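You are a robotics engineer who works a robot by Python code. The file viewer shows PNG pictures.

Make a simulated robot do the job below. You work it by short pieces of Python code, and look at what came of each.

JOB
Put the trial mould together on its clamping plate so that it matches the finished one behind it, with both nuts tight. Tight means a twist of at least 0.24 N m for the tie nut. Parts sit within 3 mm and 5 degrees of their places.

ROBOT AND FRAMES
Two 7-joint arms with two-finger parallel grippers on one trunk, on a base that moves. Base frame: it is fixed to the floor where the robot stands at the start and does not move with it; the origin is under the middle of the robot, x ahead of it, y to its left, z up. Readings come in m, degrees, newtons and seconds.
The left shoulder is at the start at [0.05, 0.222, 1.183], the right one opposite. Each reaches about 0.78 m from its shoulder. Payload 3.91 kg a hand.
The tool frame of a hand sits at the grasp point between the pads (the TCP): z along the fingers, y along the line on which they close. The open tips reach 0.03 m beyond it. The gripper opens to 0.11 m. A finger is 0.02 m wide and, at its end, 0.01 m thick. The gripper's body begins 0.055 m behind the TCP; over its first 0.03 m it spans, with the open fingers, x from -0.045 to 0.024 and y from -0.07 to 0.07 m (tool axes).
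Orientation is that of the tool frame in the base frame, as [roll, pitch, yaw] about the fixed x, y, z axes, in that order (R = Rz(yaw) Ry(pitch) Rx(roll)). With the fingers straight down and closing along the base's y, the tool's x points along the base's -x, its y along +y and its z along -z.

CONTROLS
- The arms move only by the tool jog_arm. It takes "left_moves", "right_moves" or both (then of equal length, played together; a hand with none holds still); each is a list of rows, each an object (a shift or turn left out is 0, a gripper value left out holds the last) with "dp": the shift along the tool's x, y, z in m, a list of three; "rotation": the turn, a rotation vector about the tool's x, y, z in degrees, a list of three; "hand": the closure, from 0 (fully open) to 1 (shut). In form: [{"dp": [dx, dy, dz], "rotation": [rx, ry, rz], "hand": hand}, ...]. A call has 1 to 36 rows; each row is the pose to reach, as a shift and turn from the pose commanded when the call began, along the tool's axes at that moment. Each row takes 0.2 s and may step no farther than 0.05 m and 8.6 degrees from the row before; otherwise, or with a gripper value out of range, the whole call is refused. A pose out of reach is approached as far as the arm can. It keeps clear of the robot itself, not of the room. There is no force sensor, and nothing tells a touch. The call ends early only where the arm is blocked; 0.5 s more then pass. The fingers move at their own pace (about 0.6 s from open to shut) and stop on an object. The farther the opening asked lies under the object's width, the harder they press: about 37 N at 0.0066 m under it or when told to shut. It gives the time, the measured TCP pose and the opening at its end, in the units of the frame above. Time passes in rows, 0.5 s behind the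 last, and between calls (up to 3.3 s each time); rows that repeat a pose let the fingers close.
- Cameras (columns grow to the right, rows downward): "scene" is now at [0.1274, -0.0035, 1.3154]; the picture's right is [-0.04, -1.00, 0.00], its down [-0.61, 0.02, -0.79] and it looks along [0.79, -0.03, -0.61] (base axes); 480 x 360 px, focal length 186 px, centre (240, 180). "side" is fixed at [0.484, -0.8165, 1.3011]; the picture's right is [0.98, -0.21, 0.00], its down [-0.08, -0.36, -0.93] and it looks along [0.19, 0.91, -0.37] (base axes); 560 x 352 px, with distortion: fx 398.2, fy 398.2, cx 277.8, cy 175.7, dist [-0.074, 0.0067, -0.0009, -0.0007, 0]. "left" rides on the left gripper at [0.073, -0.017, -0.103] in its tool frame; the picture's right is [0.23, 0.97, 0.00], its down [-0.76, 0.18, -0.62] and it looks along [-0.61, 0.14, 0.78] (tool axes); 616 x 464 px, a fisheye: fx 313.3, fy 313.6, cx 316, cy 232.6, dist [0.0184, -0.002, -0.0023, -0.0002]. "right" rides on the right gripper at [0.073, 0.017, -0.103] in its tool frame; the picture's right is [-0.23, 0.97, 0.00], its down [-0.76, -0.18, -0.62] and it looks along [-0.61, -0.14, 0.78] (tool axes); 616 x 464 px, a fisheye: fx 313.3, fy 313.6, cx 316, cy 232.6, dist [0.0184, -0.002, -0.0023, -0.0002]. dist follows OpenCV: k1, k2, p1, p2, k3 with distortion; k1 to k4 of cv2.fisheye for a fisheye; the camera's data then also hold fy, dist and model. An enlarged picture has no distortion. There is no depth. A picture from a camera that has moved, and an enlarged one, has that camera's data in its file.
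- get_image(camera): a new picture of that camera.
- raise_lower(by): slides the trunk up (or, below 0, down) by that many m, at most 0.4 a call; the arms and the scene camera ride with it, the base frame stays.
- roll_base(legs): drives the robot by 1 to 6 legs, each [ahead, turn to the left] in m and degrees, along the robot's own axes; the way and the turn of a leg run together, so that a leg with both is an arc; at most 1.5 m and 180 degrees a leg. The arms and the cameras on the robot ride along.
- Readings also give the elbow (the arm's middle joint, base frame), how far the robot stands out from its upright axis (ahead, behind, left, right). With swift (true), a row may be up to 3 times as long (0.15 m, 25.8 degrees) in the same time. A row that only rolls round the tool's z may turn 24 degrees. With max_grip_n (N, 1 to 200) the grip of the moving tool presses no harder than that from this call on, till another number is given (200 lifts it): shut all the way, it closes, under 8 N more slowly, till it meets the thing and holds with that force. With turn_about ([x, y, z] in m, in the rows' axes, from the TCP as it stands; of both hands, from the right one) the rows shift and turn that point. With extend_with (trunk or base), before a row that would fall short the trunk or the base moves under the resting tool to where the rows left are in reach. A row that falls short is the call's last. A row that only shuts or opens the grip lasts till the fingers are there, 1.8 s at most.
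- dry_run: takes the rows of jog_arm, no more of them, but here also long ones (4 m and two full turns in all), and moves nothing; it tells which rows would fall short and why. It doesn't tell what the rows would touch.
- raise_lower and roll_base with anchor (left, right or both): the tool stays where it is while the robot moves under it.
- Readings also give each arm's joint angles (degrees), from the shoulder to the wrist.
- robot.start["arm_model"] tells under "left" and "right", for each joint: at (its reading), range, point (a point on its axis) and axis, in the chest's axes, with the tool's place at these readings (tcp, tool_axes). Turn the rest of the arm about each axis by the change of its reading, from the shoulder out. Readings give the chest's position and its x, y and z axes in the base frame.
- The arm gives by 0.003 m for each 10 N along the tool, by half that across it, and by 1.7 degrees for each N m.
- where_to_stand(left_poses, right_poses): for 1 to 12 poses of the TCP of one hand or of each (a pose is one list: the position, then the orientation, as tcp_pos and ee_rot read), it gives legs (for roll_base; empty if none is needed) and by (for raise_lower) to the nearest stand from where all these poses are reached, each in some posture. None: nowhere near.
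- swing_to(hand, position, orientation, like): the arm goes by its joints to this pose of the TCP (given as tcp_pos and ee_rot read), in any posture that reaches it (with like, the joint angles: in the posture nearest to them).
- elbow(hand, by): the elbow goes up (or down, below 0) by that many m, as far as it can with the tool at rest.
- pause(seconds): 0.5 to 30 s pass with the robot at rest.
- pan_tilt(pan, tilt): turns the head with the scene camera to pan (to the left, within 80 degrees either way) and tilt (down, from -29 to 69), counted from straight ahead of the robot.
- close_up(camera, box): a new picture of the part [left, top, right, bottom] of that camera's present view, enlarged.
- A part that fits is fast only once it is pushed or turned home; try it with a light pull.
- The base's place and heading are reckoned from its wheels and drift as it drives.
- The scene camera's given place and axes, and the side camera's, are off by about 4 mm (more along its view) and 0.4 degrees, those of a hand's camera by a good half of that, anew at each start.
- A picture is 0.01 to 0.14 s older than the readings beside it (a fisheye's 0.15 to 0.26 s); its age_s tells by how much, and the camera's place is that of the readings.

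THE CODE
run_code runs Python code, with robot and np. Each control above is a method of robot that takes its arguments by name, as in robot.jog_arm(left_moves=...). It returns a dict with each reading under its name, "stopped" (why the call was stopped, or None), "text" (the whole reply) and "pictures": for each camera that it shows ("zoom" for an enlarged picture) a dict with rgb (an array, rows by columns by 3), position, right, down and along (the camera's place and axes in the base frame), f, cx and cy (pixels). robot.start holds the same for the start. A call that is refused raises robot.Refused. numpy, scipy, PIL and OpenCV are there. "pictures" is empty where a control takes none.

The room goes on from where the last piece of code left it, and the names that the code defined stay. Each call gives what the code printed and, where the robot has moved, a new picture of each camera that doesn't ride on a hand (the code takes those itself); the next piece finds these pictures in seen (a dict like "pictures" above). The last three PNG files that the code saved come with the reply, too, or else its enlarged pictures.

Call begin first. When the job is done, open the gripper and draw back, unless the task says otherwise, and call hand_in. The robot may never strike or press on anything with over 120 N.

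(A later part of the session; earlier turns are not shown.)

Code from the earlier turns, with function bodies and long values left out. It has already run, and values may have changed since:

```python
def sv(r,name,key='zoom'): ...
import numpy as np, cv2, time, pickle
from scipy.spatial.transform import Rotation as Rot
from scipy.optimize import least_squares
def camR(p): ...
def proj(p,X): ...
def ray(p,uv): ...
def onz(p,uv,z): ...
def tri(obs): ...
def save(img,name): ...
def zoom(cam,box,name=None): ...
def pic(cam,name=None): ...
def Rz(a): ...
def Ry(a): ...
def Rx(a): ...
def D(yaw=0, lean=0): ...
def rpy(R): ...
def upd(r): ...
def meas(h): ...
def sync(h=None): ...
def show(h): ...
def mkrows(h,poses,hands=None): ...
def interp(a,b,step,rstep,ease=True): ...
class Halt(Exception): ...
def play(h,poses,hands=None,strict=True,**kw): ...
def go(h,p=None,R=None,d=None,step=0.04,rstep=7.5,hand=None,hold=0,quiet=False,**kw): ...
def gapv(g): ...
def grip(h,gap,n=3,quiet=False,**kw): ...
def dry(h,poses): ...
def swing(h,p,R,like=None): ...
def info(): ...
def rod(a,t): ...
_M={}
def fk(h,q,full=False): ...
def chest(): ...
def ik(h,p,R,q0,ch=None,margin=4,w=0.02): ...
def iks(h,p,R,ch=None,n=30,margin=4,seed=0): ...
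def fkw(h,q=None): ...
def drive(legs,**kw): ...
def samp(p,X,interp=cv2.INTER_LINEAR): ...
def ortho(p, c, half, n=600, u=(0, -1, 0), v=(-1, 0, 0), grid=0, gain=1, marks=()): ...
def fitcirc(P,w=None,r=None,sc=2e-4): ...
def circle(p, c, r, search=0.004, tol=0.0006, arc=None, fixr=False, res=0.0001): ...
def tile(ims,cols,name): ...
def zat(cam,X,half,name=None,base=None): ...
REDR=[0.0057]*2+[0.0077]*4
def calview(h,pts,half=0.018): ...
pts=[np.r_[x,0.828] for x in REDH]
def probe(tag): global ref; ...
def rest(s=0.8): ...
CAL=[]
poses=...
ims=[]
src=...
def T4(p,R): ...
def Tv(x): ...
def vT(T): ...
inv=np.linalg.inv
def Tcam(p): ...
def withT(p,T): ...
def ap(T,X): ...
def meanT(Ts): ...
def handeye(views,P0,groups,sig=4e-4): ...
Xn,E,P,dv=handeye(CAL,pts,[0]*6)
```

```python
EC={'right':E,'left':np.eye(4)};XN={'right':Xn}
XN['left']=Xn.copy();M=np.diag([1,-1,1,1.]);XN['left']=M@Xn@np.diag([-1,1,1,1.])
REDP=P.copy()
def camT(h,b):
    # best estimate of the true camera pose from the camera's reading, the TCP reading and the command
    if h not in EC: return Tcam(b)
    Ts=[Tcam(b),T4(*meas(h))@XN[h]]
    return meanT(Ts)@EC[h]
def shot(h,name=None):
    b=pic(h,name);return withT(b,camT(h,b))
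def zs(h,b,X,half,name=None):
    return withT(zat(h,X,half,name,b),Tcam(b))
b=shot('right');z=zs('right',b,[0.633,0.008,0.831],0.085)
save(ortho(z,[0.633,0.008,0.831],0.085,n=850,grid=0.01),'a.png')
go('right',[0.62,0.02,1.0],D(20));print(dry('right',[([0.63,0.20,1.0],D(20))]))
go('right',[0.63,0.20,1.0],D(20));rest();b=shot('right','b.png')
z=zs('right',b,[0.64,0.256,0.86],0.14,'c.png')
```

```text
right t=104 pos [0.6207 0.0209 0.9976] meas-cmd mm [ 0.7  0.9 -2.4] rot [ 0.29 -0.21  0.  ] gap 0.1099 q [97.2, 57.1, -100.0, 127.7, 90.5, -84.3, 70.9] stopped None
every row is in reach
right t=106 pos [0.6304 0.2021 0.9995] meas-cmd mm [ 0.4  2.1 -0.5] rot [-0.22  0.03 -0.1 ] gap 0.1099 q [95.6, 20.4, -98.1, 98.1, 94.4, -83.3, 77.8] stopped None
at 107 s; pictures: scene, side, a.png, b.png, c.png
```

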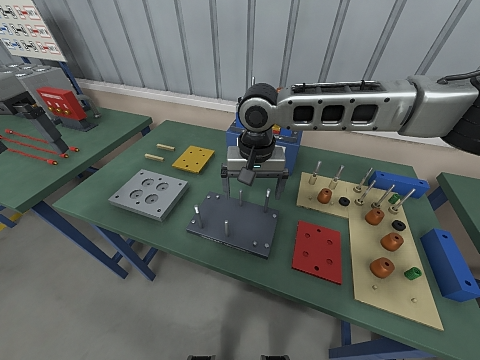

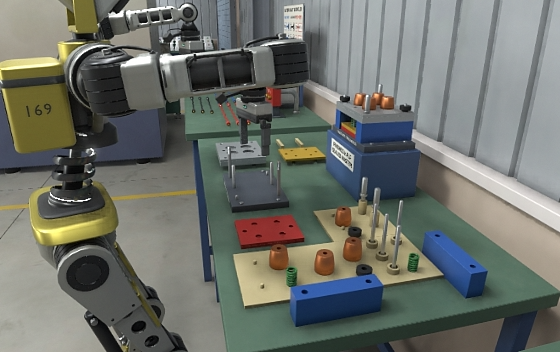

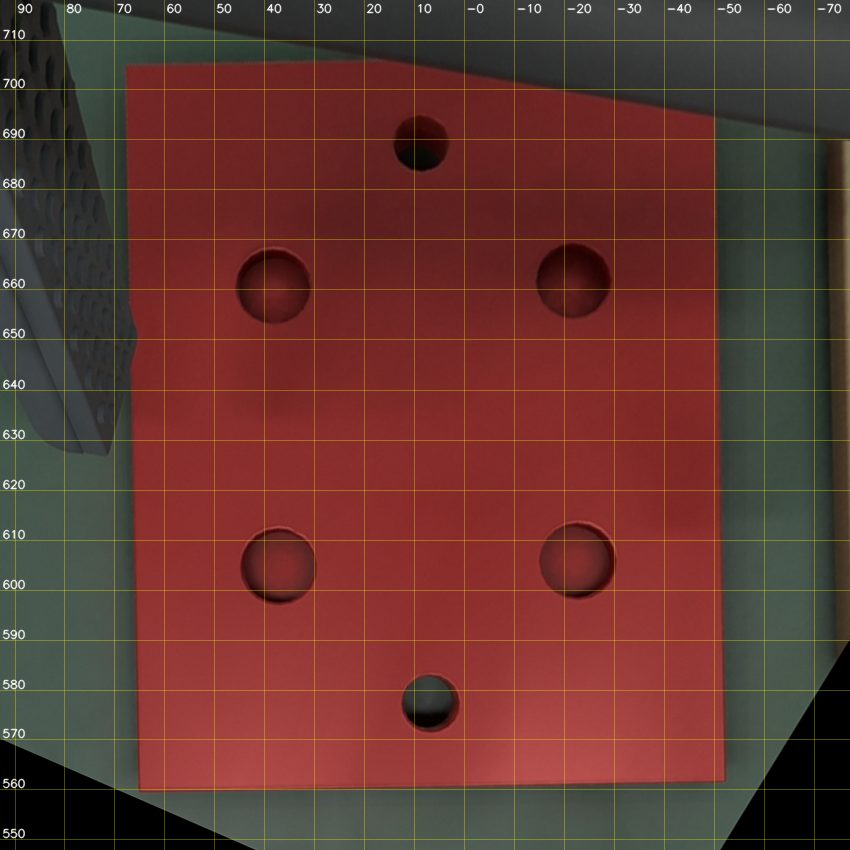

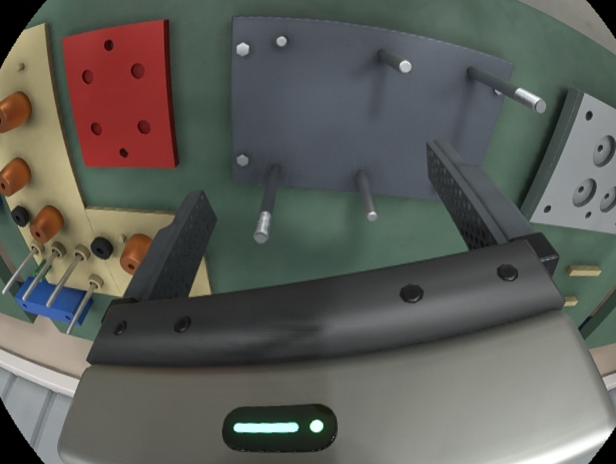

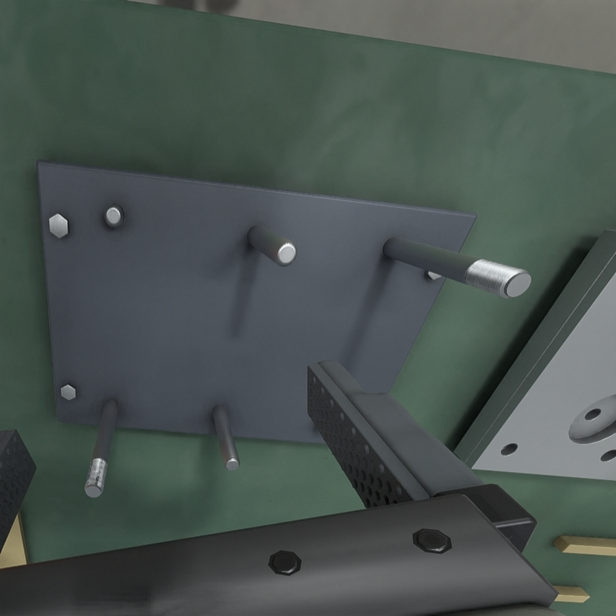

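```python
BASEP={'gN':(0.5825,0.256,0.9035),'gF':(0.6946,0.2567,0.9013),'rNL':(0.5788,0.3372,0.934),'rFR':(0.6983,0.176,0.936),'dNR':(0.5805,0.1735,0.8455),'dFL':(0.697,0.339,0.8455)}
BV=[]
def baseview(h):
    b=shot(h);o={'b':b,'h':h}
    for k,X in BASEP.items():
        uv=proj(b,X)[0]
        if 25<uv[0]<590 and 25<uv[1]<290: o[k]=zs(h,b,X,0.016)
    BV.append(o);return o
o=baseview('right')
go('right',[0.64,0.25,1.0],D(80));rest();o2=baseview('right')
tile([cv2.resize(v[k]['rgb'],(308,308),interpolation=cv2.INTER_AREA) if k in v else np.zeros((308,308,3),np.uint8) for v in (o,o2) for k in BASEP],4,'a.png')
print(dry('left',[([0.61,0.56,0.98],D(20))]))
go('left',[0.60,0.57,0.98],D(20));rest();b=shot('left','b.png')
z=zs('left',b,[0.64,0.57,0.85],0.13);save(ortho(z,[0.64,0.57,0.85],0.13,n=900,grid=0.02),'c.png')
```

```text
right t=109 pos [0.6388 0.2498 0.9986] meas-cmd mm [-1.2 -0.2 -1.4] rot [-0.18  0.13  0.1 ] gap 0.1099 q [93.5, 11.4, -95.7, 85.9, 93.9, -85.4, 14.6] stopped None
every row is in reach
left t=112 pos [0.6008 0.5717 0.9802] meas-cmd mm [0.8 1.7 0.2] rot [-0.16  0.15  0.3 ] gap 0.1099 q [106.5, 46.4, -122.1, 77.6, 106.0, -73.5, 25.2] stopped None
at 113 s; pictures: scene, side, a.png, b.png, c.png
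```

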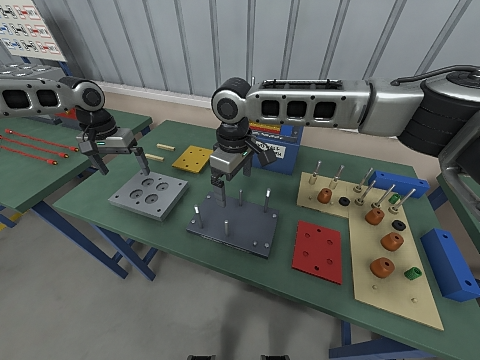

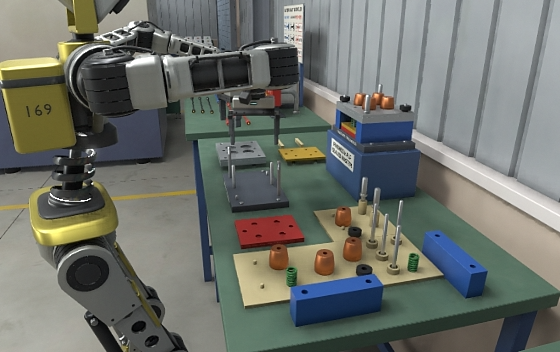

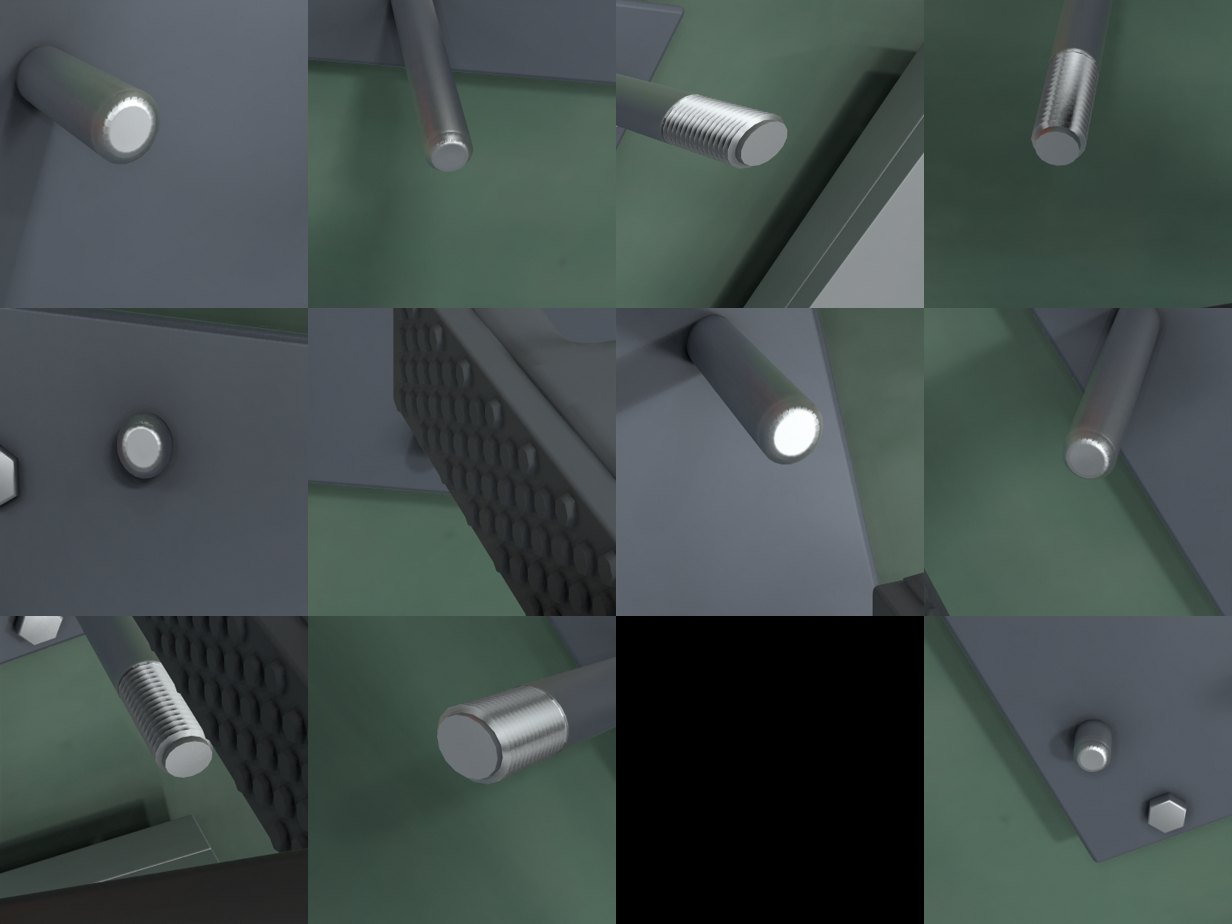

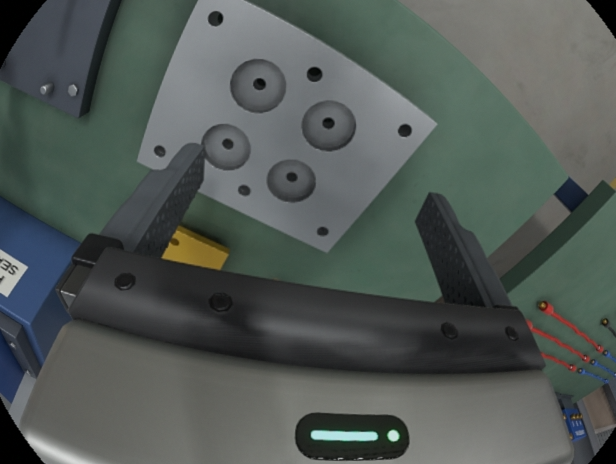

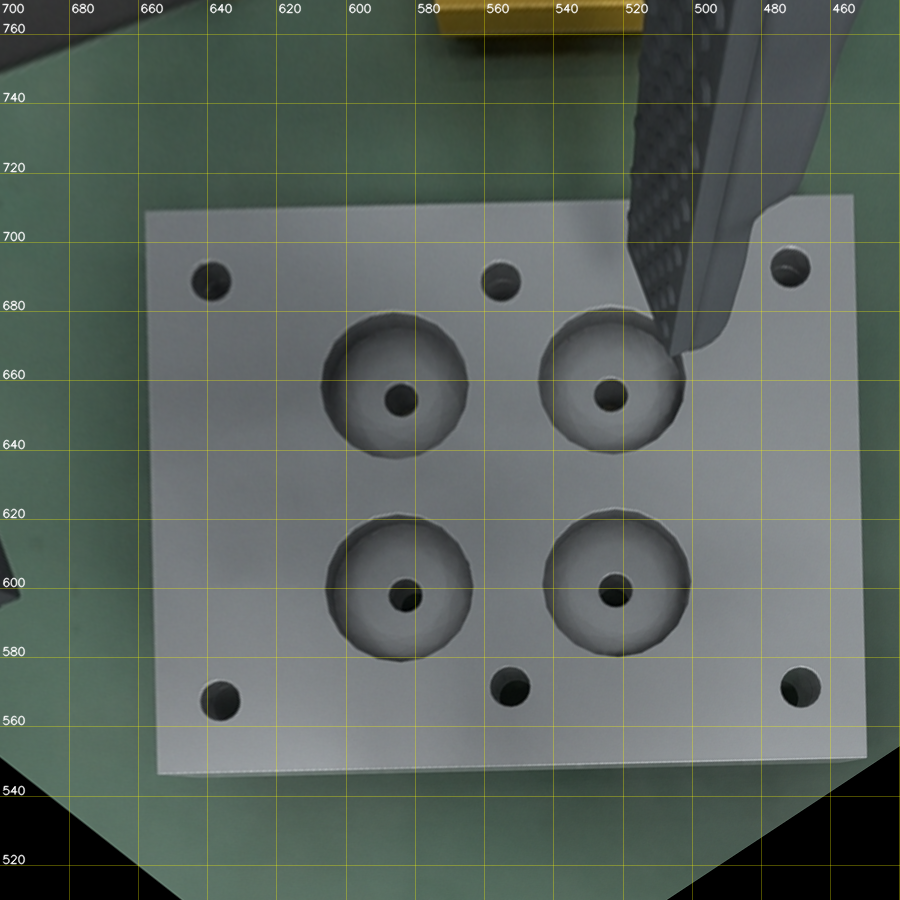

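```python
go('right',[0.62,0.02,1.05],D(20))
cam=b['position']
def rez(X,z0,z1,cam): 
    X=np.r_[X,z0];return cam+(X-cam)*(z1-cam[2])/(z0-cam[2])
GH=[rez(x,0.85,0.860,cam) for x in [(0.5675,0.6363),(0.5715,0.5525),(0.5713,0.4688),(0.6888,0.639),(0.6887,0.5555),(0.6928,0.472)]]
print(np.array(GH))
CALR=CAL;CAL=[]
poses=[([0.62,0.56,0.98],20,0),([0.63,0.555,0.95],0,0),([0.63,0.55,0.95],-35,0),([0.63,0.55,0.96],-70,0),([0.63,0.55,0.96],-105,0),([0.63,0.55,1.04],-60,0),([0.61,0.55,1.05],0,0),([0.61,0.55,0.99],10,15),([0.63,0.55,0.96],45,0),([0.63,0.55,0.96],80,0),([0.63,0.55,0.96],115,0),([0.63,0.55,0.97],150,0),([0.63,0.55,1.04],100,0),([0.64,0.55,0.96],30,-12)]
print(dry('left',[(p,D(y,l)) for p,y,l in poses[:8]]))
ims=[]
for p,y,l in poses:
    go('left',p,D(y,l),quiet=True);rest(0.6);ims.append(cv2.resize(calview('left',GH)['rgb'][:340],None,fx=0.55,fy=0.55))
tile(ims,4,'a.png')
for v in CAL:
    v['det']=[None if z is None else circle(z,X,0.0056,search=0.006) for z,X in zip(v['zs'],GH)]
    print(' | '.join('-' if d is None else '%.1f %.1f r%.2f q%.1f'%(d[0][0]*1e3,d[0][1]*1e3,d[1]*1e3,d[2]) for d in v['det']))
```

```text
right t=116 pos [0.6207 0.0202 1.0495] meas-cmd mm [ 0.7  0.2 -0.5] rot [ 0.16 -0.15 -0.2 ] gap 0.1099 q [102.2, 57.4, -94.8, 127.1, 98.3, -90.3, 70.3] stopped None
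[[0.5662 0.6318 0.86  ]
 [0.5701 0.5516 0.86  ]
 [0.5699 0.4715 0.86  ]
 [0.6824 0.6344 0.86  ]
 [0.6823 0.5545 0.86  ]
 [0.6862 0.4745 0.86  ]]
every row is in reach
565.1 631.5 r5.56 q1.0 | 569.0 551.5 r5.54 q1.0 | - | 681.0 633.9 r5.51 q1.0 | 680.7 553.9 r5.51 q1.0 | 684.4 474.1 r5.50 q1.0
568.1 631.6 r5.59 q1.0 | 572.0 551.4 r5.54 q1.0 | - | 684.4 634.2 r5.53 q1.0 | 684.1 554.0 r5.52 q1.0 | 684.5 471.4 r5.53 q0.5
- | 571.8 551.6 r5.50 q1.0 | 571.7 472.1 r5.55 q1.0 | 683.4 634.0 r5.52 q1.0 | 683.2 554.3 r5.50 q1.0 | 687.0 474.9 r5.47 q1.0
- | 571.2 551.3 r5.58 q1.0 | 571.4 465.4 r5.67 q0.5 | 683.2 633.8 r5.54 q1.0 | 683.0 553.9 r5.51 q1.0 | 686.7 474.3 r5.49 q1.0
- | 571.7 549.9 r5.68 q1.0 | 571.8 469.8 r5.61 q1.0 | - | 684.2 552.5 r5.57 q1.0 | 688.1 472.4 r5.54 q1.0
- | 571.4 551.0 r5.54 q1.0 | 571.2 471.3 r5.59 q1.0 | 683.4 633.4 r5.51 q1.0 | 683.1 553.6 r5.51 q1.0 | 686.9 473.9 r5.49 q1.0
567.1 631.7 r5.53 q1.0 | 570.8 551.9 r5.51 q1.0 | 570.4 471.9 r5.54 q1.0 | 682.6 633.9 r5.49 q1.0 | 682.3 554.2 r5.48 q1.0 | 685.9 474.5 r5.49 q1.0
566.0 632.1 r5.56 q1.0 | 569.9 552.0 r5.54 q1.0 | - | 681.9 634.6 r5.50 q1.0 | 681.8 554.6 r5.51 q1.0 | 685.7 474.6 r5.50 q1.0
567.0 630.6 r5.57 q1.0 | 570.6 550.9 r5.62 q1.0 | - | 682.7 632.7 r5.49 q1.0 | 682.4 553.0 r5.51 q1.0 | 686.1 473.2 r5.51 q0.9
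565.9 629.7 r5.59 q1.0 | 569.7 550.0 r5.66 q1.0 | 569.5 469.9 r5.64 q1.0 | 681.7 632.3 r5.51 q1.0 | 681.7 552.5 r5.54 q0.9 | -
567.7 628.7 r5.53 q1.0 | 571.4 549.4 r5.58 q1.0 | 571.0 469.9 r5.63 q1.0 | 681.6 633.9 r5.46 q0.6 | 682.6 551.9 r5.50 q1.0 | -
567.9 629.5 r5.59 q1.0 | 571.8 549.6 r5.61 q1.0 | 571.7 469.5 r5.57 q1.0 | 683.8 632.4 r5.65 q1.0 | 683.7 552.3 r5.58 q1.0 | 687.6 472.1 r5.59 q1.0
565.3 630.1 r5.61 q1.0 | 569.2 550.1 r5.63 q1.0 | 568.9 469.9 r5.67 q1.0 | 681.5 632.8 r5.54 q1.0 | 681.4 552.7 r5.53 q1.0 | -
565.8 629.9 r5.61 q1.0 | 569.7 550.1 r5.59 q1.0 | - | 681.6 632.4 r5.50 q1.0 | 681.6 552.6 r5.51 q1.0 | 685.4 472.8 r5.48 q0.8
at 152 s; pictures: scene, side, a.png
```

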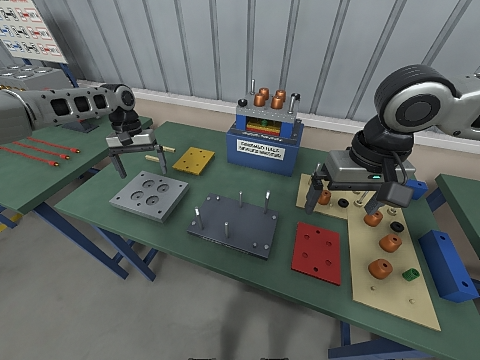

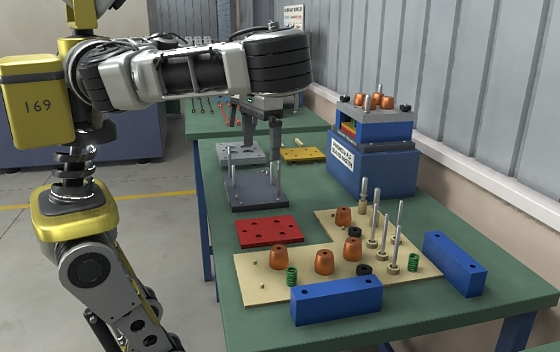

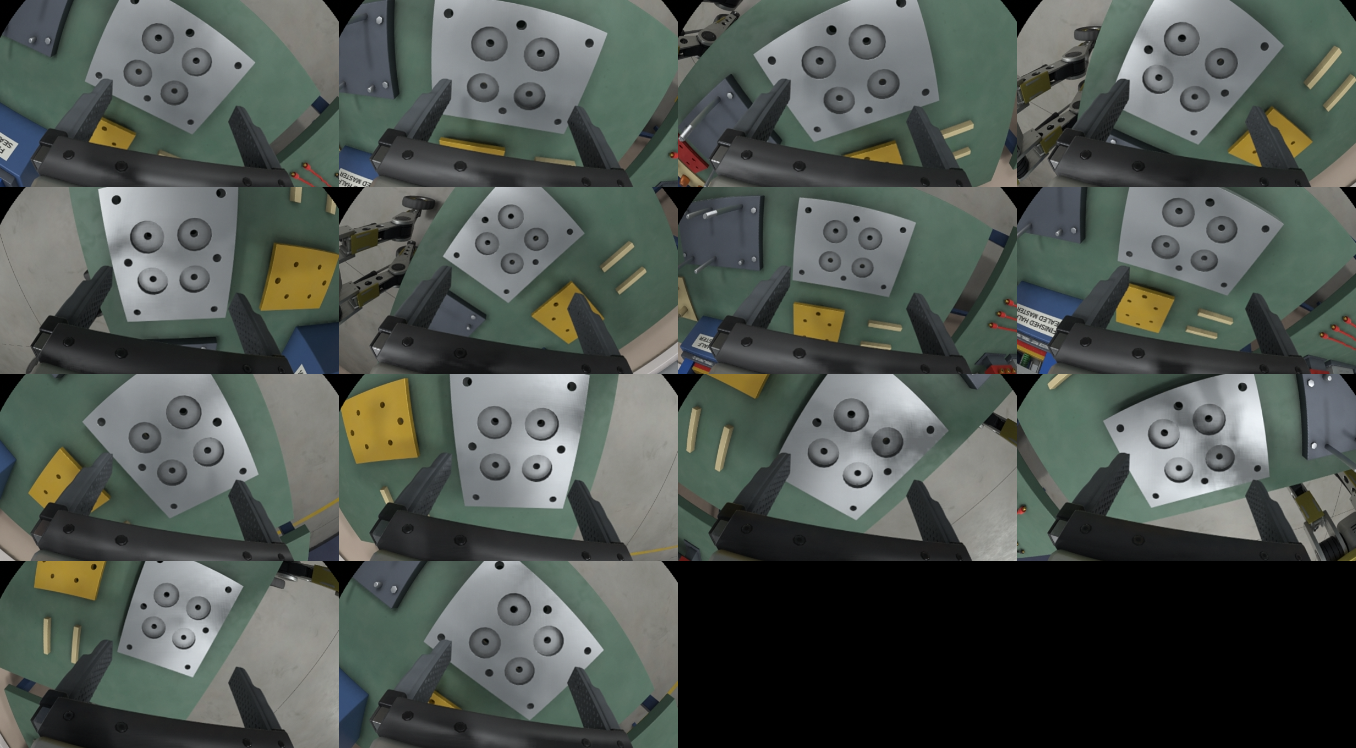

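```python
for v in CAL: v['det']=[d if d is not None and d[2]>0.75 else None for d in v['det']]
Xl,El,GP,dv=handeye(CAL,GH,[0]*6);CALL=CAL
print(Xl);print(XN['left']);print(Xl@El);print(GP)
print([np.round(np.linalg.norm(GP[i]-GP[j])*1e3,2) for i,j in[(1,4),(0,2),(3,5),(0,3),(2,5)]])
EC['left']=El;XN['left']=Xl
for v,d in zip(CAL,dv):
    Tt=Tcam(v['b'])@Tv(d)@inv(Xl); print(np.round((Tt[:3,3]-v['cmd'][0])*1e3,1),np.round(Rot.from_matrix(Tt[:3,:3]@v['cmd'][1].T).as_rotvec(degrees=True),2))
print(dry('left',[([0.72,0.53,1.0],D(10,15))]))
go('left',[0.72,0.53,1.0],D(10,10));rest();b=shot('left','a.png')
z=zs('left',b,[0.85,0.53,0.84],0.14,'b.png');save(ortho(z,[0.85,0.53,0.842],0.15,n=900,grid=0.02),'c.png');YV=[z]
```

```text
cost 42.417099665132206 378 E [-0.78 -1.6   1.06] [-0.167 -0.109 -0.034] sd [0.4  0.99 1.37] [0.039 0.151 0.182] zsd [0.0016]
view noise [0.59 0.64 0.58] [0.036 0.042 0.056]
[[ 0.2269 -0.7616 -0.607   0.073 ]
 [ 0.9739  0.1777  0.1411 -0.0166]
 [ 0.0004 -0.6232  0.7821 -0.1035]
 [ 0.      0.      0.      1.    ]]
[[ 0.2277 -0.7618 -0.6065  0.0731]
 [ 0.9737  0.1785  0.1415 -0.0173]
 [ 0.0005 -0.6228  0.7824 -0.1038]
 [ 0.      0.      0.      1.    ]]
[[ 0.2262 -0.7597 -0.6096  0.0734]
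 [ 0.9741  0.1779  0.1398 -0.0175]
 [ 0.0022 -0.6254  0.7803 -0.1017]
 [ 0.      0.      0.      1.    ]]
[[0.5671 0.6297 0.8583]
 [0.5709 0.5498 0.8583]
 [0.5707 0.4698 0.8583]
 [0.6831 0.6323 0.8583]
 [0.6829 0.5523 0.8583]
 [0.6866 0.4724 0.8583]]
[np.float64(111.98), np.float64(159.95), np.float64(159.98), np.float64(115.97), np.float64(115.98)]
[ 0.9 -0.6  0.3] [0.07 0.1  0.28]
[ 0.4 -0.2 -0.5] [ 0.15 -0.11 -0.09]
[-0.9  0.5 -1.1] [-0.01 -0.21  0.05]
[ 0.   1.9 -1. ] [-0.21 -0.16 -0.  ]
[-0.7  0.8 -0.6] [-0.1  -0.1   0.02]
[0.3 1.1 0.3] [-0.05 -0.21 -0.1 ]
[ 0.3  2.  -1.8] [ 0.08 -0.    0.18]
[1.2 2.  0.2] [-0.23  0.04  0.03]
[ 1.1  0.5 -0.2] [ 0.14  0.04 -0.26]
[ 1.3  1.  -0.7] [-0.03 -0.08 -0.01]
[ 0.3  1.5 -0.1] [-0.01 -0.04 -0.05]
[1.3 2.  0.4] [-0.11 -0.03 -0.09]
[-1.5  0.9 -1. ] [-0.11 -0.24  0.3 ]
[ 0.   0.8 -0.8] [-0.08 -0.17  0.12]
every row is in reach
left t=154 pos [0.7201 0.531  1.0005] meas-cmd mm [0.1 1.  0.5] rot [0.19 0.03 0.23] gap 0.1099 q [97.4, 28.9, -110.5, 55.8, 102.3, -70.4, 14.7] stopped None
at 154 s; pictures: scene, side, a.png, b.png, c.png
```

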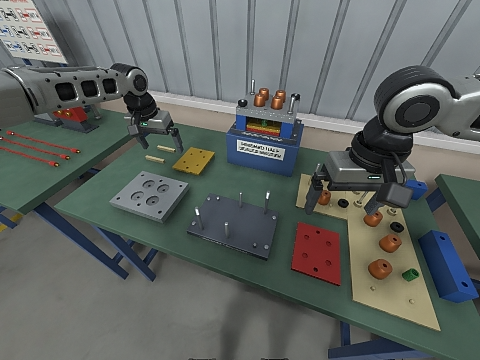

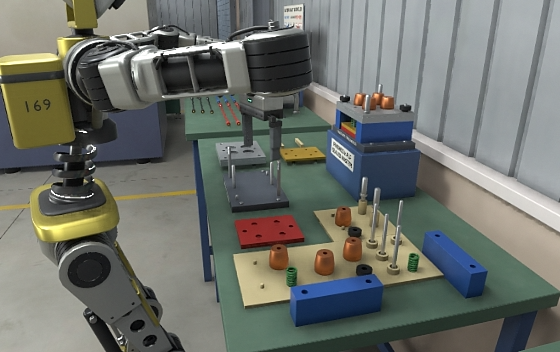

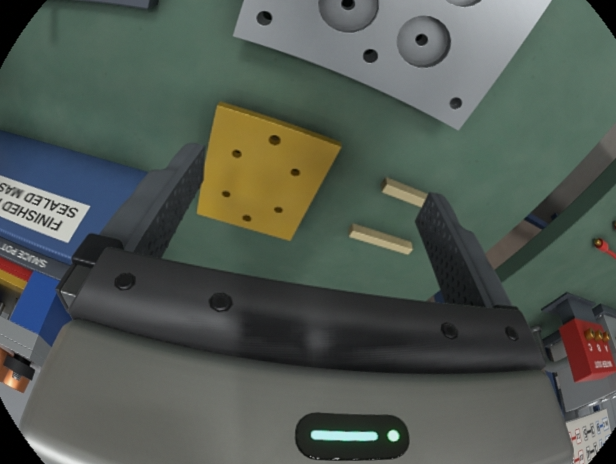

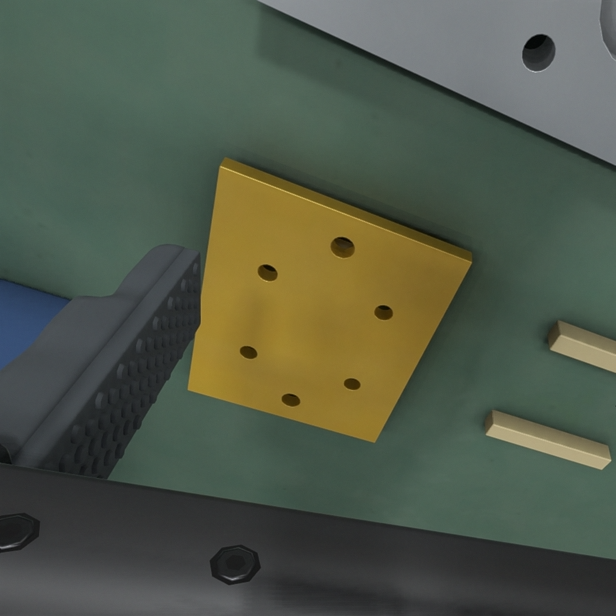

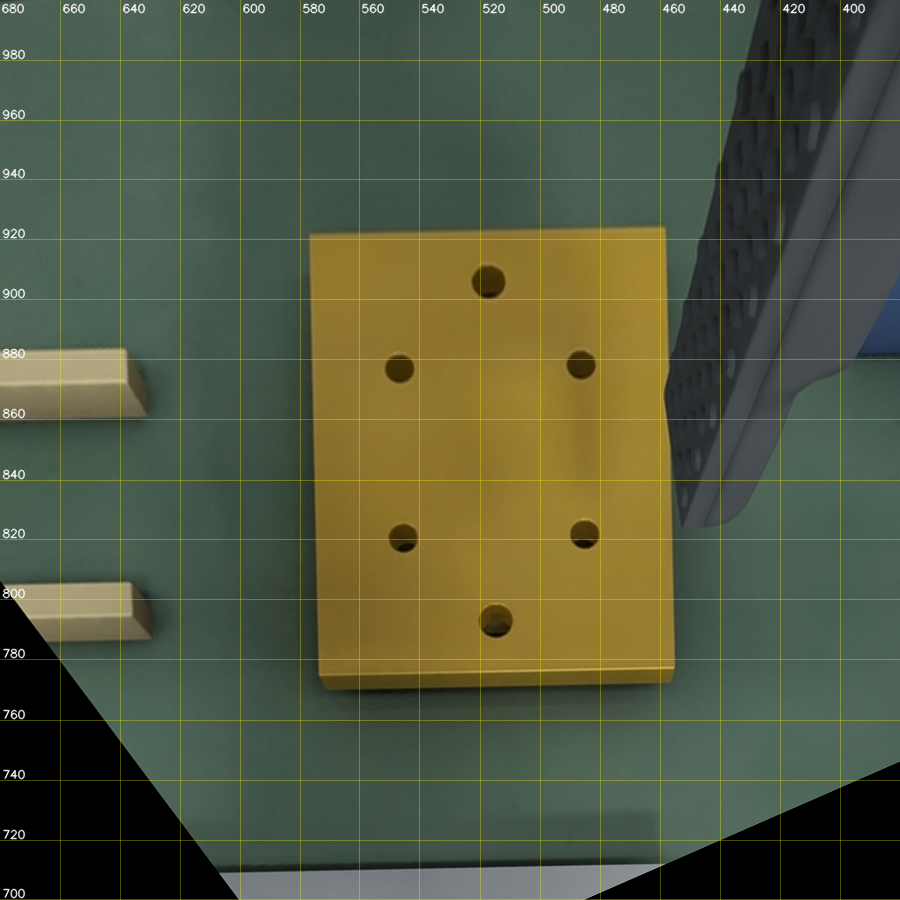

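```python
upd(robot.pan_tilt(pan=20,tilt=20));sc=pic('scene');o=sc['position'];print(o)
def facing(c,axis):
    v=c-o;v/=np.linalg.norm(v);z=np.array([0,0,-1.]);z=z-v*(z@v);z/=np.linalg.norm(z)
    if axis=='x': x=-v;y=np.cross(z,x)
    else: y=v;x=np.cross(y,z)
    R=np.array([x,y,z]).T;return c+z*0.05,R
c=np.array([0.64,0.42,1.17]);ims=[]
pa=facing(c,'x');pb_=facing(c,'y');print(pa,rpy(pa[1]),rpy(pb_[1]));print(dry('left',[pa,pb_]))
for (p,R),ax in((pa,'x'),(pb_,'y')):
    go('left',p,R);rest();sc=pic('scene');z=zat('scene',c,0.15,None,sc)
    pm,Rm=meas('left');zl=withT(z,inv(T4(pm,Rm))@Tcam(z))
    ims.append(ortho(zl,[0,0,-0.07],0.15,n=750,u=(0,-1,0) if ax=='x' else (1,0,0),v=(0,0,1),grid=0.02,gain=1.3))
tile(ims,2,'a.png')
```

```text
[0.3371 0.1605 1.3655]
(array([0.6233, 0.4057, 1.1251]), array([[-0.6819, -0.6506, -0.3342],
       [-0.5842,  0.7594, -0.2863],
       [ 0.4401,  0.    , -0.8979]])) [-180.      -26.1117 -139.4127] [-153.8883   -0.      130.5873]
every row is in reach
left t=158 pos [0.6235 0.409  1.1244] meas-cmd mm [ 0.2  3.3 -0.7] rot [ 0.27 -0.18  0.07] gap 0.1099 q [109.1, 26.1, -107.4, 62.4, 130.5, -105.4, 56.7] stopped None
left t=162 pos [0.6245 0.4071 1.1255] meas-cmd mm [1.2 1.4 0.4] rot [-0.36 -0.19 -0.09] gap 0.1099 q [101.9, 27.3, -92.8, 62.7, 121.2, -110.9, -28.9] stopped None
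at 163 s; pictures: scene, side, a.png
```

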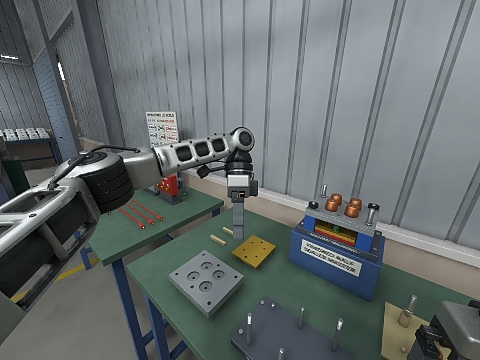

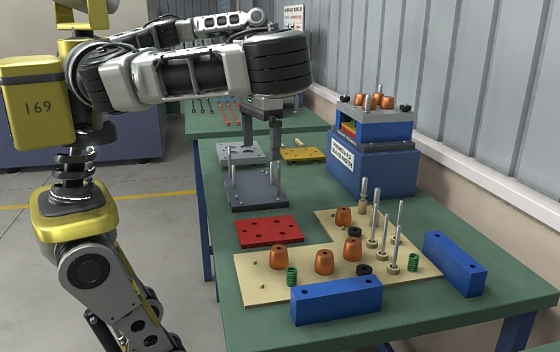

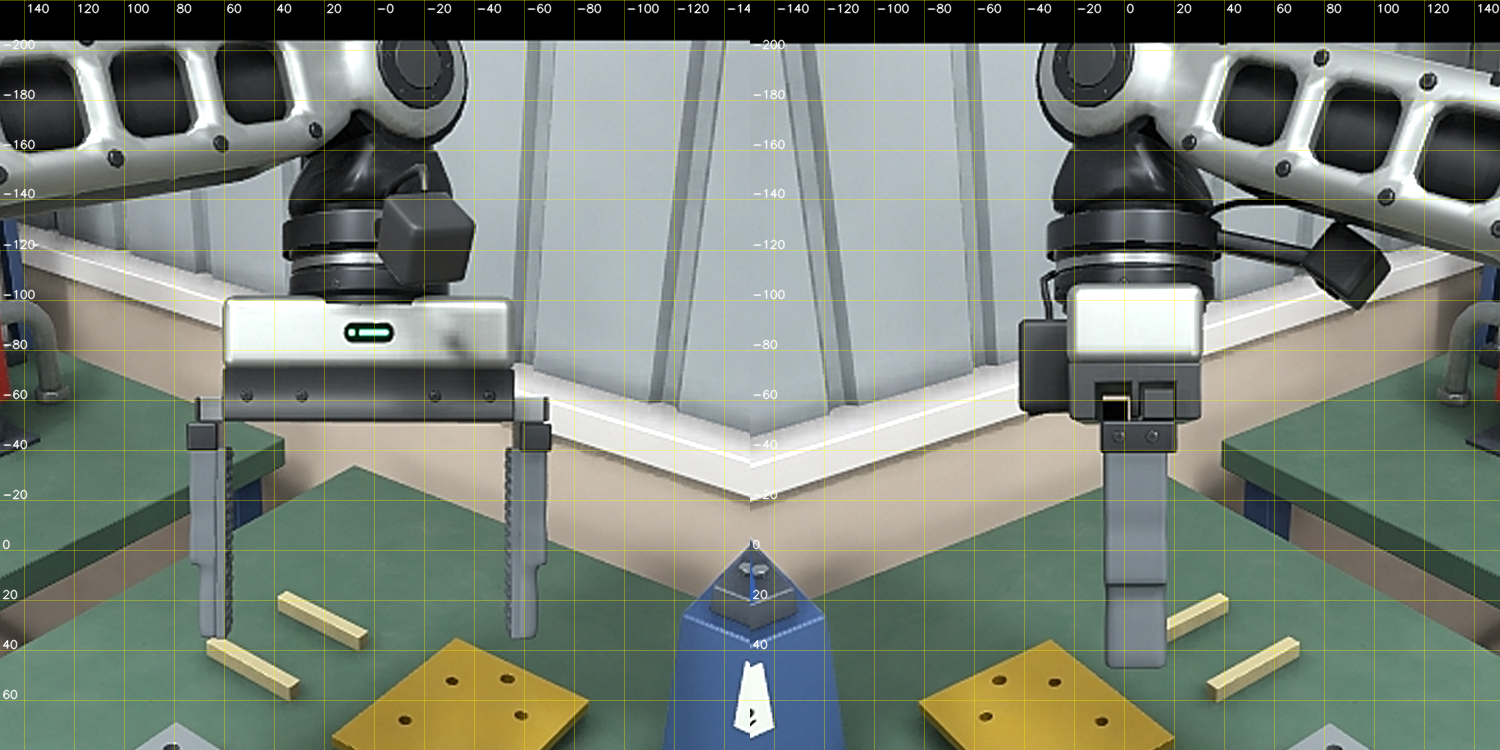

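```python
upd(robot.pan_tilt(pan=0,tilt=50))
go('left',[0.60,0.42,1.08],D(0));print(dry('left',[([0.62,0.29,1.0],D(0)),([0.63,0.27,1.0],D(-70))]))
go('left',[0.62,0.29,1.0],D(0));rest();baseview('left');o=BV[-1];o['all']=zs('left',o['b'],[0.64,0.256,0.84],0.15,'a.png')
go('left',[0.63,0.27,1.0],D(-70));rest();baseview('left');o=BV[-1];o['all']=zs('left',o['b'],[0.64,0.256,0.84],0.15,'b.png')
def multi(views,X,r,search=0.004,it=2):
    X=np.array(X,float)
    for i in range(it):
        ds=[(z,)+circle(z,X,r,search=search) for z in views];ds=[d for d in ds if d[3]>0.55]
        if len(ds)<2: return X,None,[(d[1],d[2],d[3]) for d in ds]
        X,e=tri([(d[0],proj(d[0],d[1])[0]) for d in ds])
    return X,np.round(e*1e3,1),[(round(d[2]*1e3,2),round(d[3],2)) for d in ds]
for k,r in dict(gN=0.003,gF=0.003,rNL=0.004,rFR=0.004,dNR=0.003,dFL=0.003).items():
    print(k,*multi([v[k] for v in BV if k in v],BASEP[k],r,0.006))
```

```text
left t=167 pos [0.6006 0.4214 1.0803] meas-cmd mm [0.6 1.4 0.3] rot [-0.1  0.1  0.1] gap 0.1099 q [109.0, 40.6, -103.3, 95.2, 104.3, -88.0, 32.2] stopped None
every row is in reach
left t=169 pos [0.62   0.2927 1.0016] meas-cmd mm [0.  2.7 1.6] rot [-0.1  0.1  0.1] gap 0.1099 q [101.3, 21.8, -106.2, 94.9, 99.8, -77.3, 50.0] stopped None
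left t=172 pos [0.6295 0.2704 0.9988] meas-cmd mm [-0.5  0.4 -1.2] rot [-0.13  0.06  0.1 ] gap 0.1099 q [98.6, 18.3, -102.8, 92.2, 98.0, -79.5, -18.4] stopped None
gN [0.5765 0.2501 0.91  ] [0.3 0.6 0.5 0.2] [(np.float64(3.17), 0.92), (np.float64(3.28), 0.71), (np.float64(3.15), 0.82), (np.float64(3.22), 0.91)]
gF [0.6946 0.2567 0.9013] None [(array([0.6919, 0.2543, 0.9013]), np.float64(0.0027618128089689836), 0.5555555555555556)]
rNL [0.573  0.3311 0.9408] [0.2 0.4 0.6] [(np.float64(3.96), 1.0), (np.float64(3.98), 0.93), (np.float64(4.01), 0.9)]
rFR [0.6937 0.1723 0.9405] [0.1 0.1] [(np.float64(4.01), 0.92), (np.float64(4.01), 0.92)]
dNR [0.5805 0.1735 0.8455] None [(array([0.5766, 0.1696, 0.8455]), np.float64(0.0033769138423031817), 0.8111111111111111)]
dFL [0.697  0.339  0.8455] None [(array([0.692 , 0.3366, 0.8455]), np.float64(0.003208358337794044), 0.7555555555555555)]
at 173 s; pictures: scene, side, a.png, b.png
```

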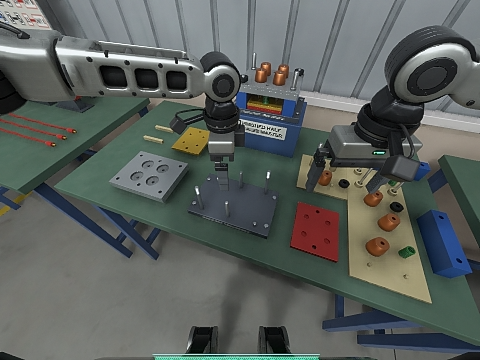

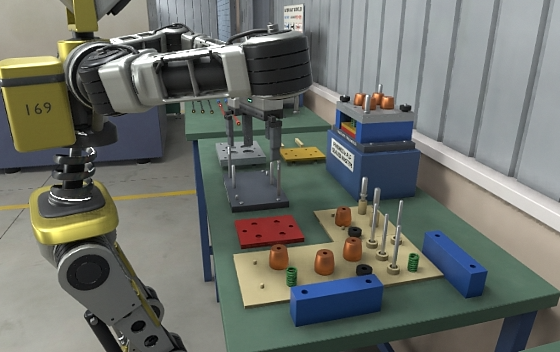

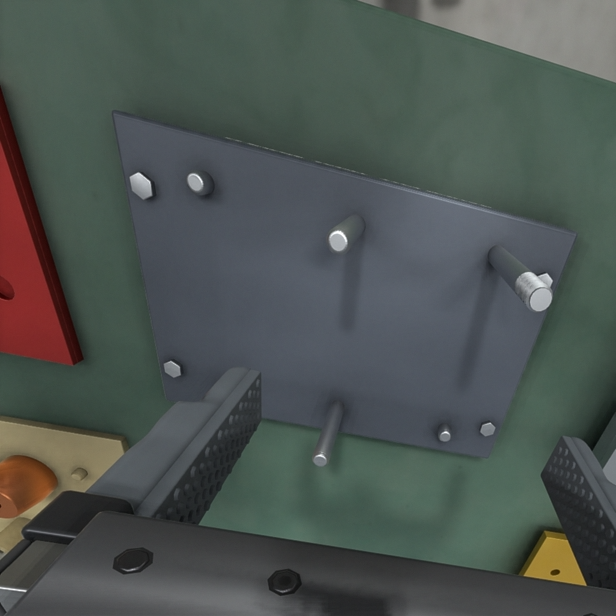

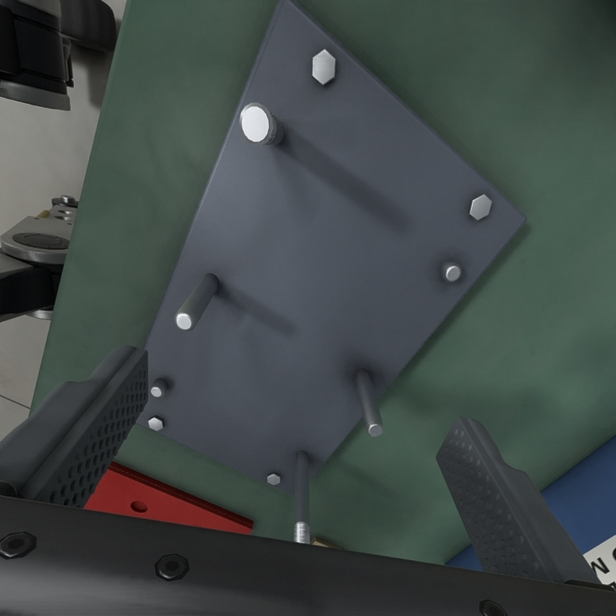

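```python
A,B=BV[2]['all'],BV[3]['all']
for n,a,b_ in [('cNL',(575,233),(288,-1)),('cFL',(491,457),(526,218)),('boltFL',(488,429),(481,206)),('boltNR',(141,185),(156,423)),('boltFR',(172,369),(273,479)),('dFL',(444,435),(452,272)),('dNR',(194,182),(156,391)),('gF',(320,460),(375,430))]:
    print(n,*tri([(A,a),(B,b_)]))
TM=T4([0.6334,0.2517,0.836],Rz(1.3))
def loc(z,T): return withT(z,inv(T)@Tcam(z))
tile([ortho(loc(A,TM),[0,0,0],0.14,n=700,grid=0.02),ortho(loc(A,TM),[-0.056,0,0.04],0.07,n=700,u=(0,-1,0),v=(0,0,-1),grid=0.01)],2,'a.png')
# plate thicknesses, from views of their side faces
TR=T4(REDP.mean(0),Rz(1.0));print(REDP.mean(0))
v=CALR[0];z1=withT(v['b'],Tcam(v['b'])@EC['right'])
b=shot('left');z=zs('left',b,[0.633,0.067,0.825],0.06);z2=zs('left',b,[0.633,0.13,0.825],0.06)
tile([ortho(loc(z,TR),[0.03,0.0587,-0.005],0.03,n=600,u=(-1,0,0),v=(0,0,-1),grid=0.005,gain=1.6),z['rgb']],2,'b.png')
```

```text
cNL [0.5533 0.3726 0.8288] [0.001 0.001]
cFL [0.7032 0.3739 0.8444] [0.001 0.001]
boltFL [0.6807 0.3644 0.8415] [0.0001 0.0001]
boltNR [0.5846 0.1357 0.8378] [0.0001 0.0001]
boltFR [0.6848 0.1403 0.8427] [0.0003 0.0003]
dFL [0.69   0.3327 0.8468] [0.0002 0.0002]
dNR [0.5756 0.1675 0.8474] [0.0004 0.0004]
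gF [0.6889 0.2521 0.9085] [0.0001 0.0001]
[0.6328 0.0079 0.831 ]
at 173 s; pictures: a.png, b.png
```

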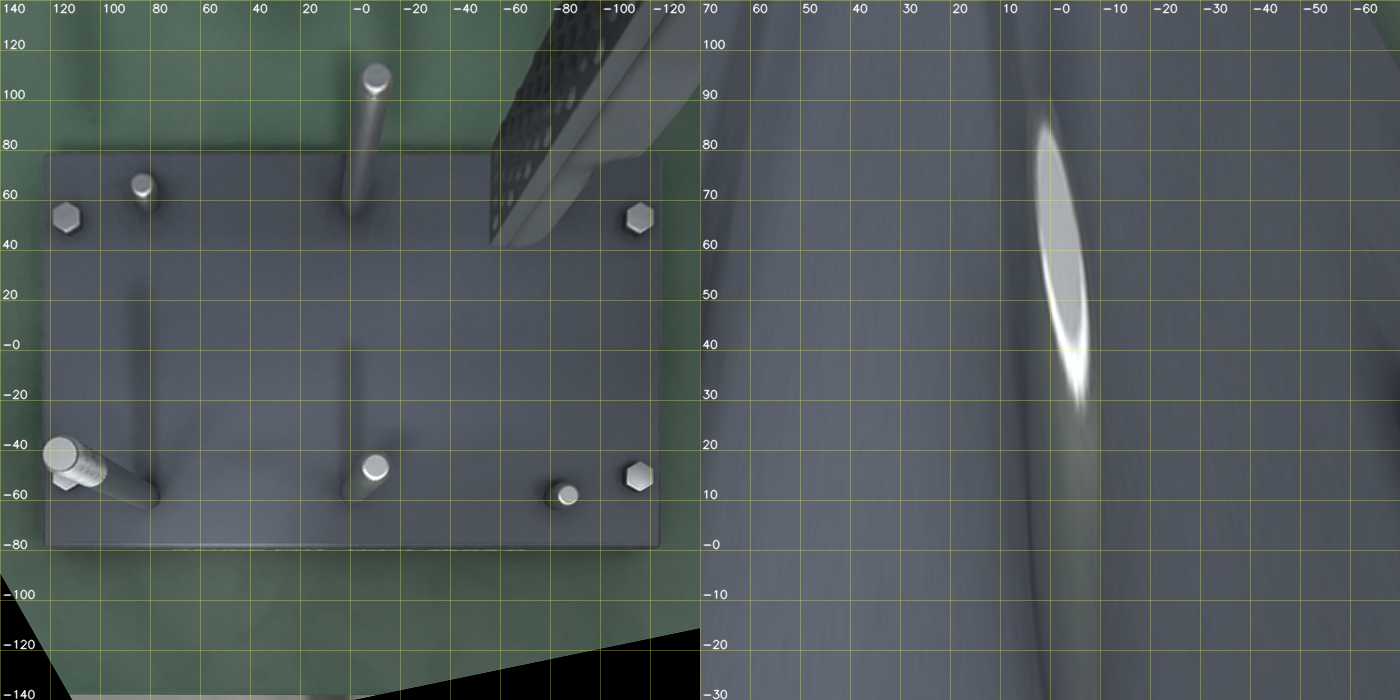

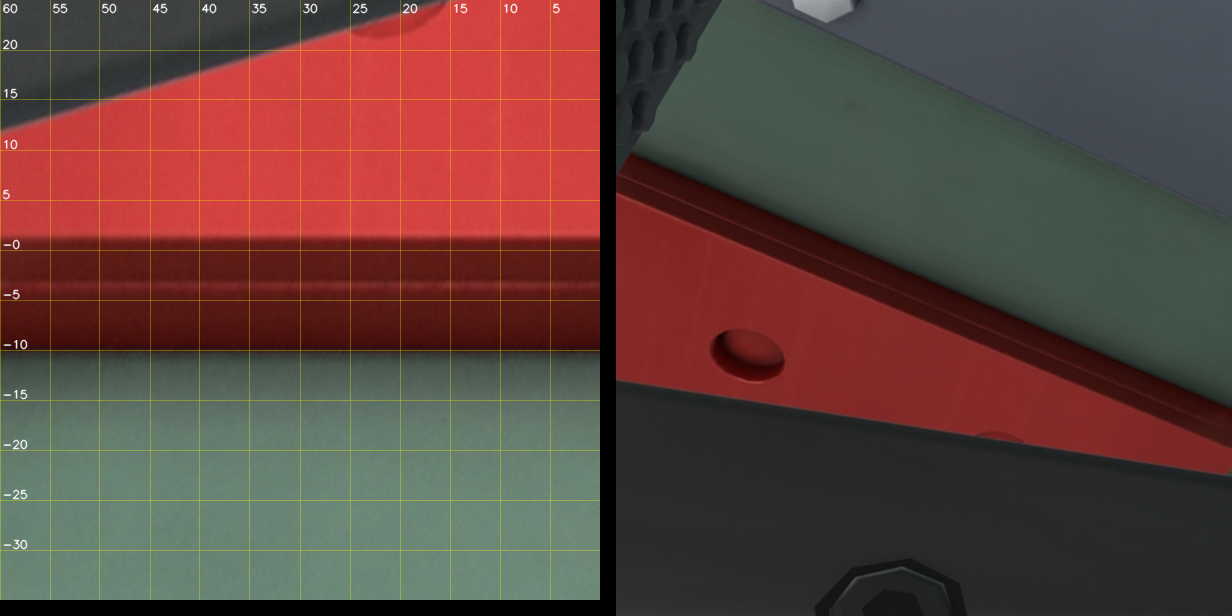

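```python
def sq_pose(h,T,half,tilt,zc,shift,out=0.0):
    # T: plate frame; finger's inner tip edge touches the side face y=+-half at height zc (plate frame)
    s=1 if h=='left' else -1
    R=D(-90*s,tilt);edge=np.array([shift*s,s*(half+out),zc])
    p=edge-R@np.array([-0.010,0,0.030]);return ap(T,p),T[:3,:3]@R
def stand(x,y,hd,z=1.2): return (np.array([x,y,z]),Rz(hd))
def marg(h,q): rg=_M[h][5];return np.min(np.r_[q-rg[:,0],rg[:,1]-q])
def bestq(h,p,R,ch,q0):
    best=None
    for d in (0,-15,15,-30,30):
        q=np.array(q0,float);q[0]+=d;q[2]-=d;q,e=ik(h,p,R,q,ch,margin=2)
        if e<5e-4 and (best is None or marg(h,q)>best[0]): best=(round(marg(h,q)),np.round(q))
    return best
QL=[98,18,-102,92,98,-79,-18];QR=[95,30,-98,100,94,-83,10]
TMr=TM@T4([0,0,0.012],np.eye(3));TMh=TM@T4([0,0,0.14],np.eye(3))
for st in [(0.228,0.084,20.6),(0.228,0.084,0),(0.2,0.13,0),(0.16,0.13,0),(0.2,0.1,8)]:
    print(st)
    for T in (TR,TMh,TMr):
        print('  ',[bestq(h,*sq_pose(h,T,0.0587,12,-0.006,0.012),stand(*st),q) for h,q in(('left',QL),('right',QR))])
```

```text
(0.228, 0.084, 20.6)
   [(15, array([ 66.,  -8., -91.,  67.,  74., -73., -35.])), (21, array([ 61.,  77., -94., 123.,  71., -56., -22.]))]
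   [(39, array([ 93.,  29., -98.,  88., 103., -76., -53.])), (33, array([ 101.,   31., -106.,  111.,   94.,  -65.,    8.]))]
   [(45, array([ 74.,  27., -93.,  81.,  87., -70., -56.])), (40, array([ 70.,  31., -94., 104.,  69., -69.,   5.]))]
(0.228, 0.084, 0)
   [(43, array([ 65.,  20., -88.,  91.,  70., -72., -18.])), (37, array([ 56.,  47., -78., 107.,  70., -73., -33.]))]
   [(34, array([ 84.,  63., -86., 110.,  95., -81., -43.])), (28, array([ 84.,   5., -86.,  90.,  85., -81.,  -7.]))]
   [(41, array([ 58.,  58., -77., 103.,  80., -71., -47.])), (27, array([ 65.,   4., -87.,  83.,  68., -76., -13.]))]
(0.2, 0.13, 0)
   [(32, array([ 66.,   9., -88.,  77.,  72., -72., -21.])), (44, array([ 67.,  51., -90., 100.,  80., -66., -42.]))]
   [(40, array([  96.,   52., -102.,  104.,  100.,  -73.,  -39.])), (36, array([ 90.,  13., -94.,  91.,  93., -75., -14.]))]
   [(47, array([ 73.,  49., -94.,  97.,  85., -65., -42.])), (34, array([ 65.,  11., -84.,  84.,  69., -76., -20.]))]
(0.16, 0.13, 0)
   [(28, array([ 67.,   5., -86.,  65.,  75., -71., -30.])), (48, array([ 68.,  46., -89.,  90.,  83., -67., -48.]))]
   [(40, array([  95.,   47., -101.,   93.,  102.,  -75.,  -45.])), (33, array([ 90.,  10., -93.,  80.,  95., -76., -22.]))]
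   [(48, array([ 73.,  44., -92.,  86.,  88., -67., -48.])), (31, array([ 72.,   8., -92.,  73.,  79., -70., -26.]))]
(0.2, 0.1, 8)
   [(27, array([ 67.,   4., -89.,  72.,  74., -72., -29.])), (37, array([  78.,   58., -107.,  107.,   82.,  -56.,  -32.]))]
   [(40, array([  95.,   43., -100.,   95.,  102.,  -75.,  -47.])), (41, array([ 91.,  18., -94.,  95.,  92., -74.,  -7.]))]
   [(47, array([ 73.,  40., -93.,  88.,  87., -68., -50.])), (40, array([ 71.,  17., -93.,  88.,  74., -69., -11.]))]
at 173 s; pictures: none, as the robot has not moved
```

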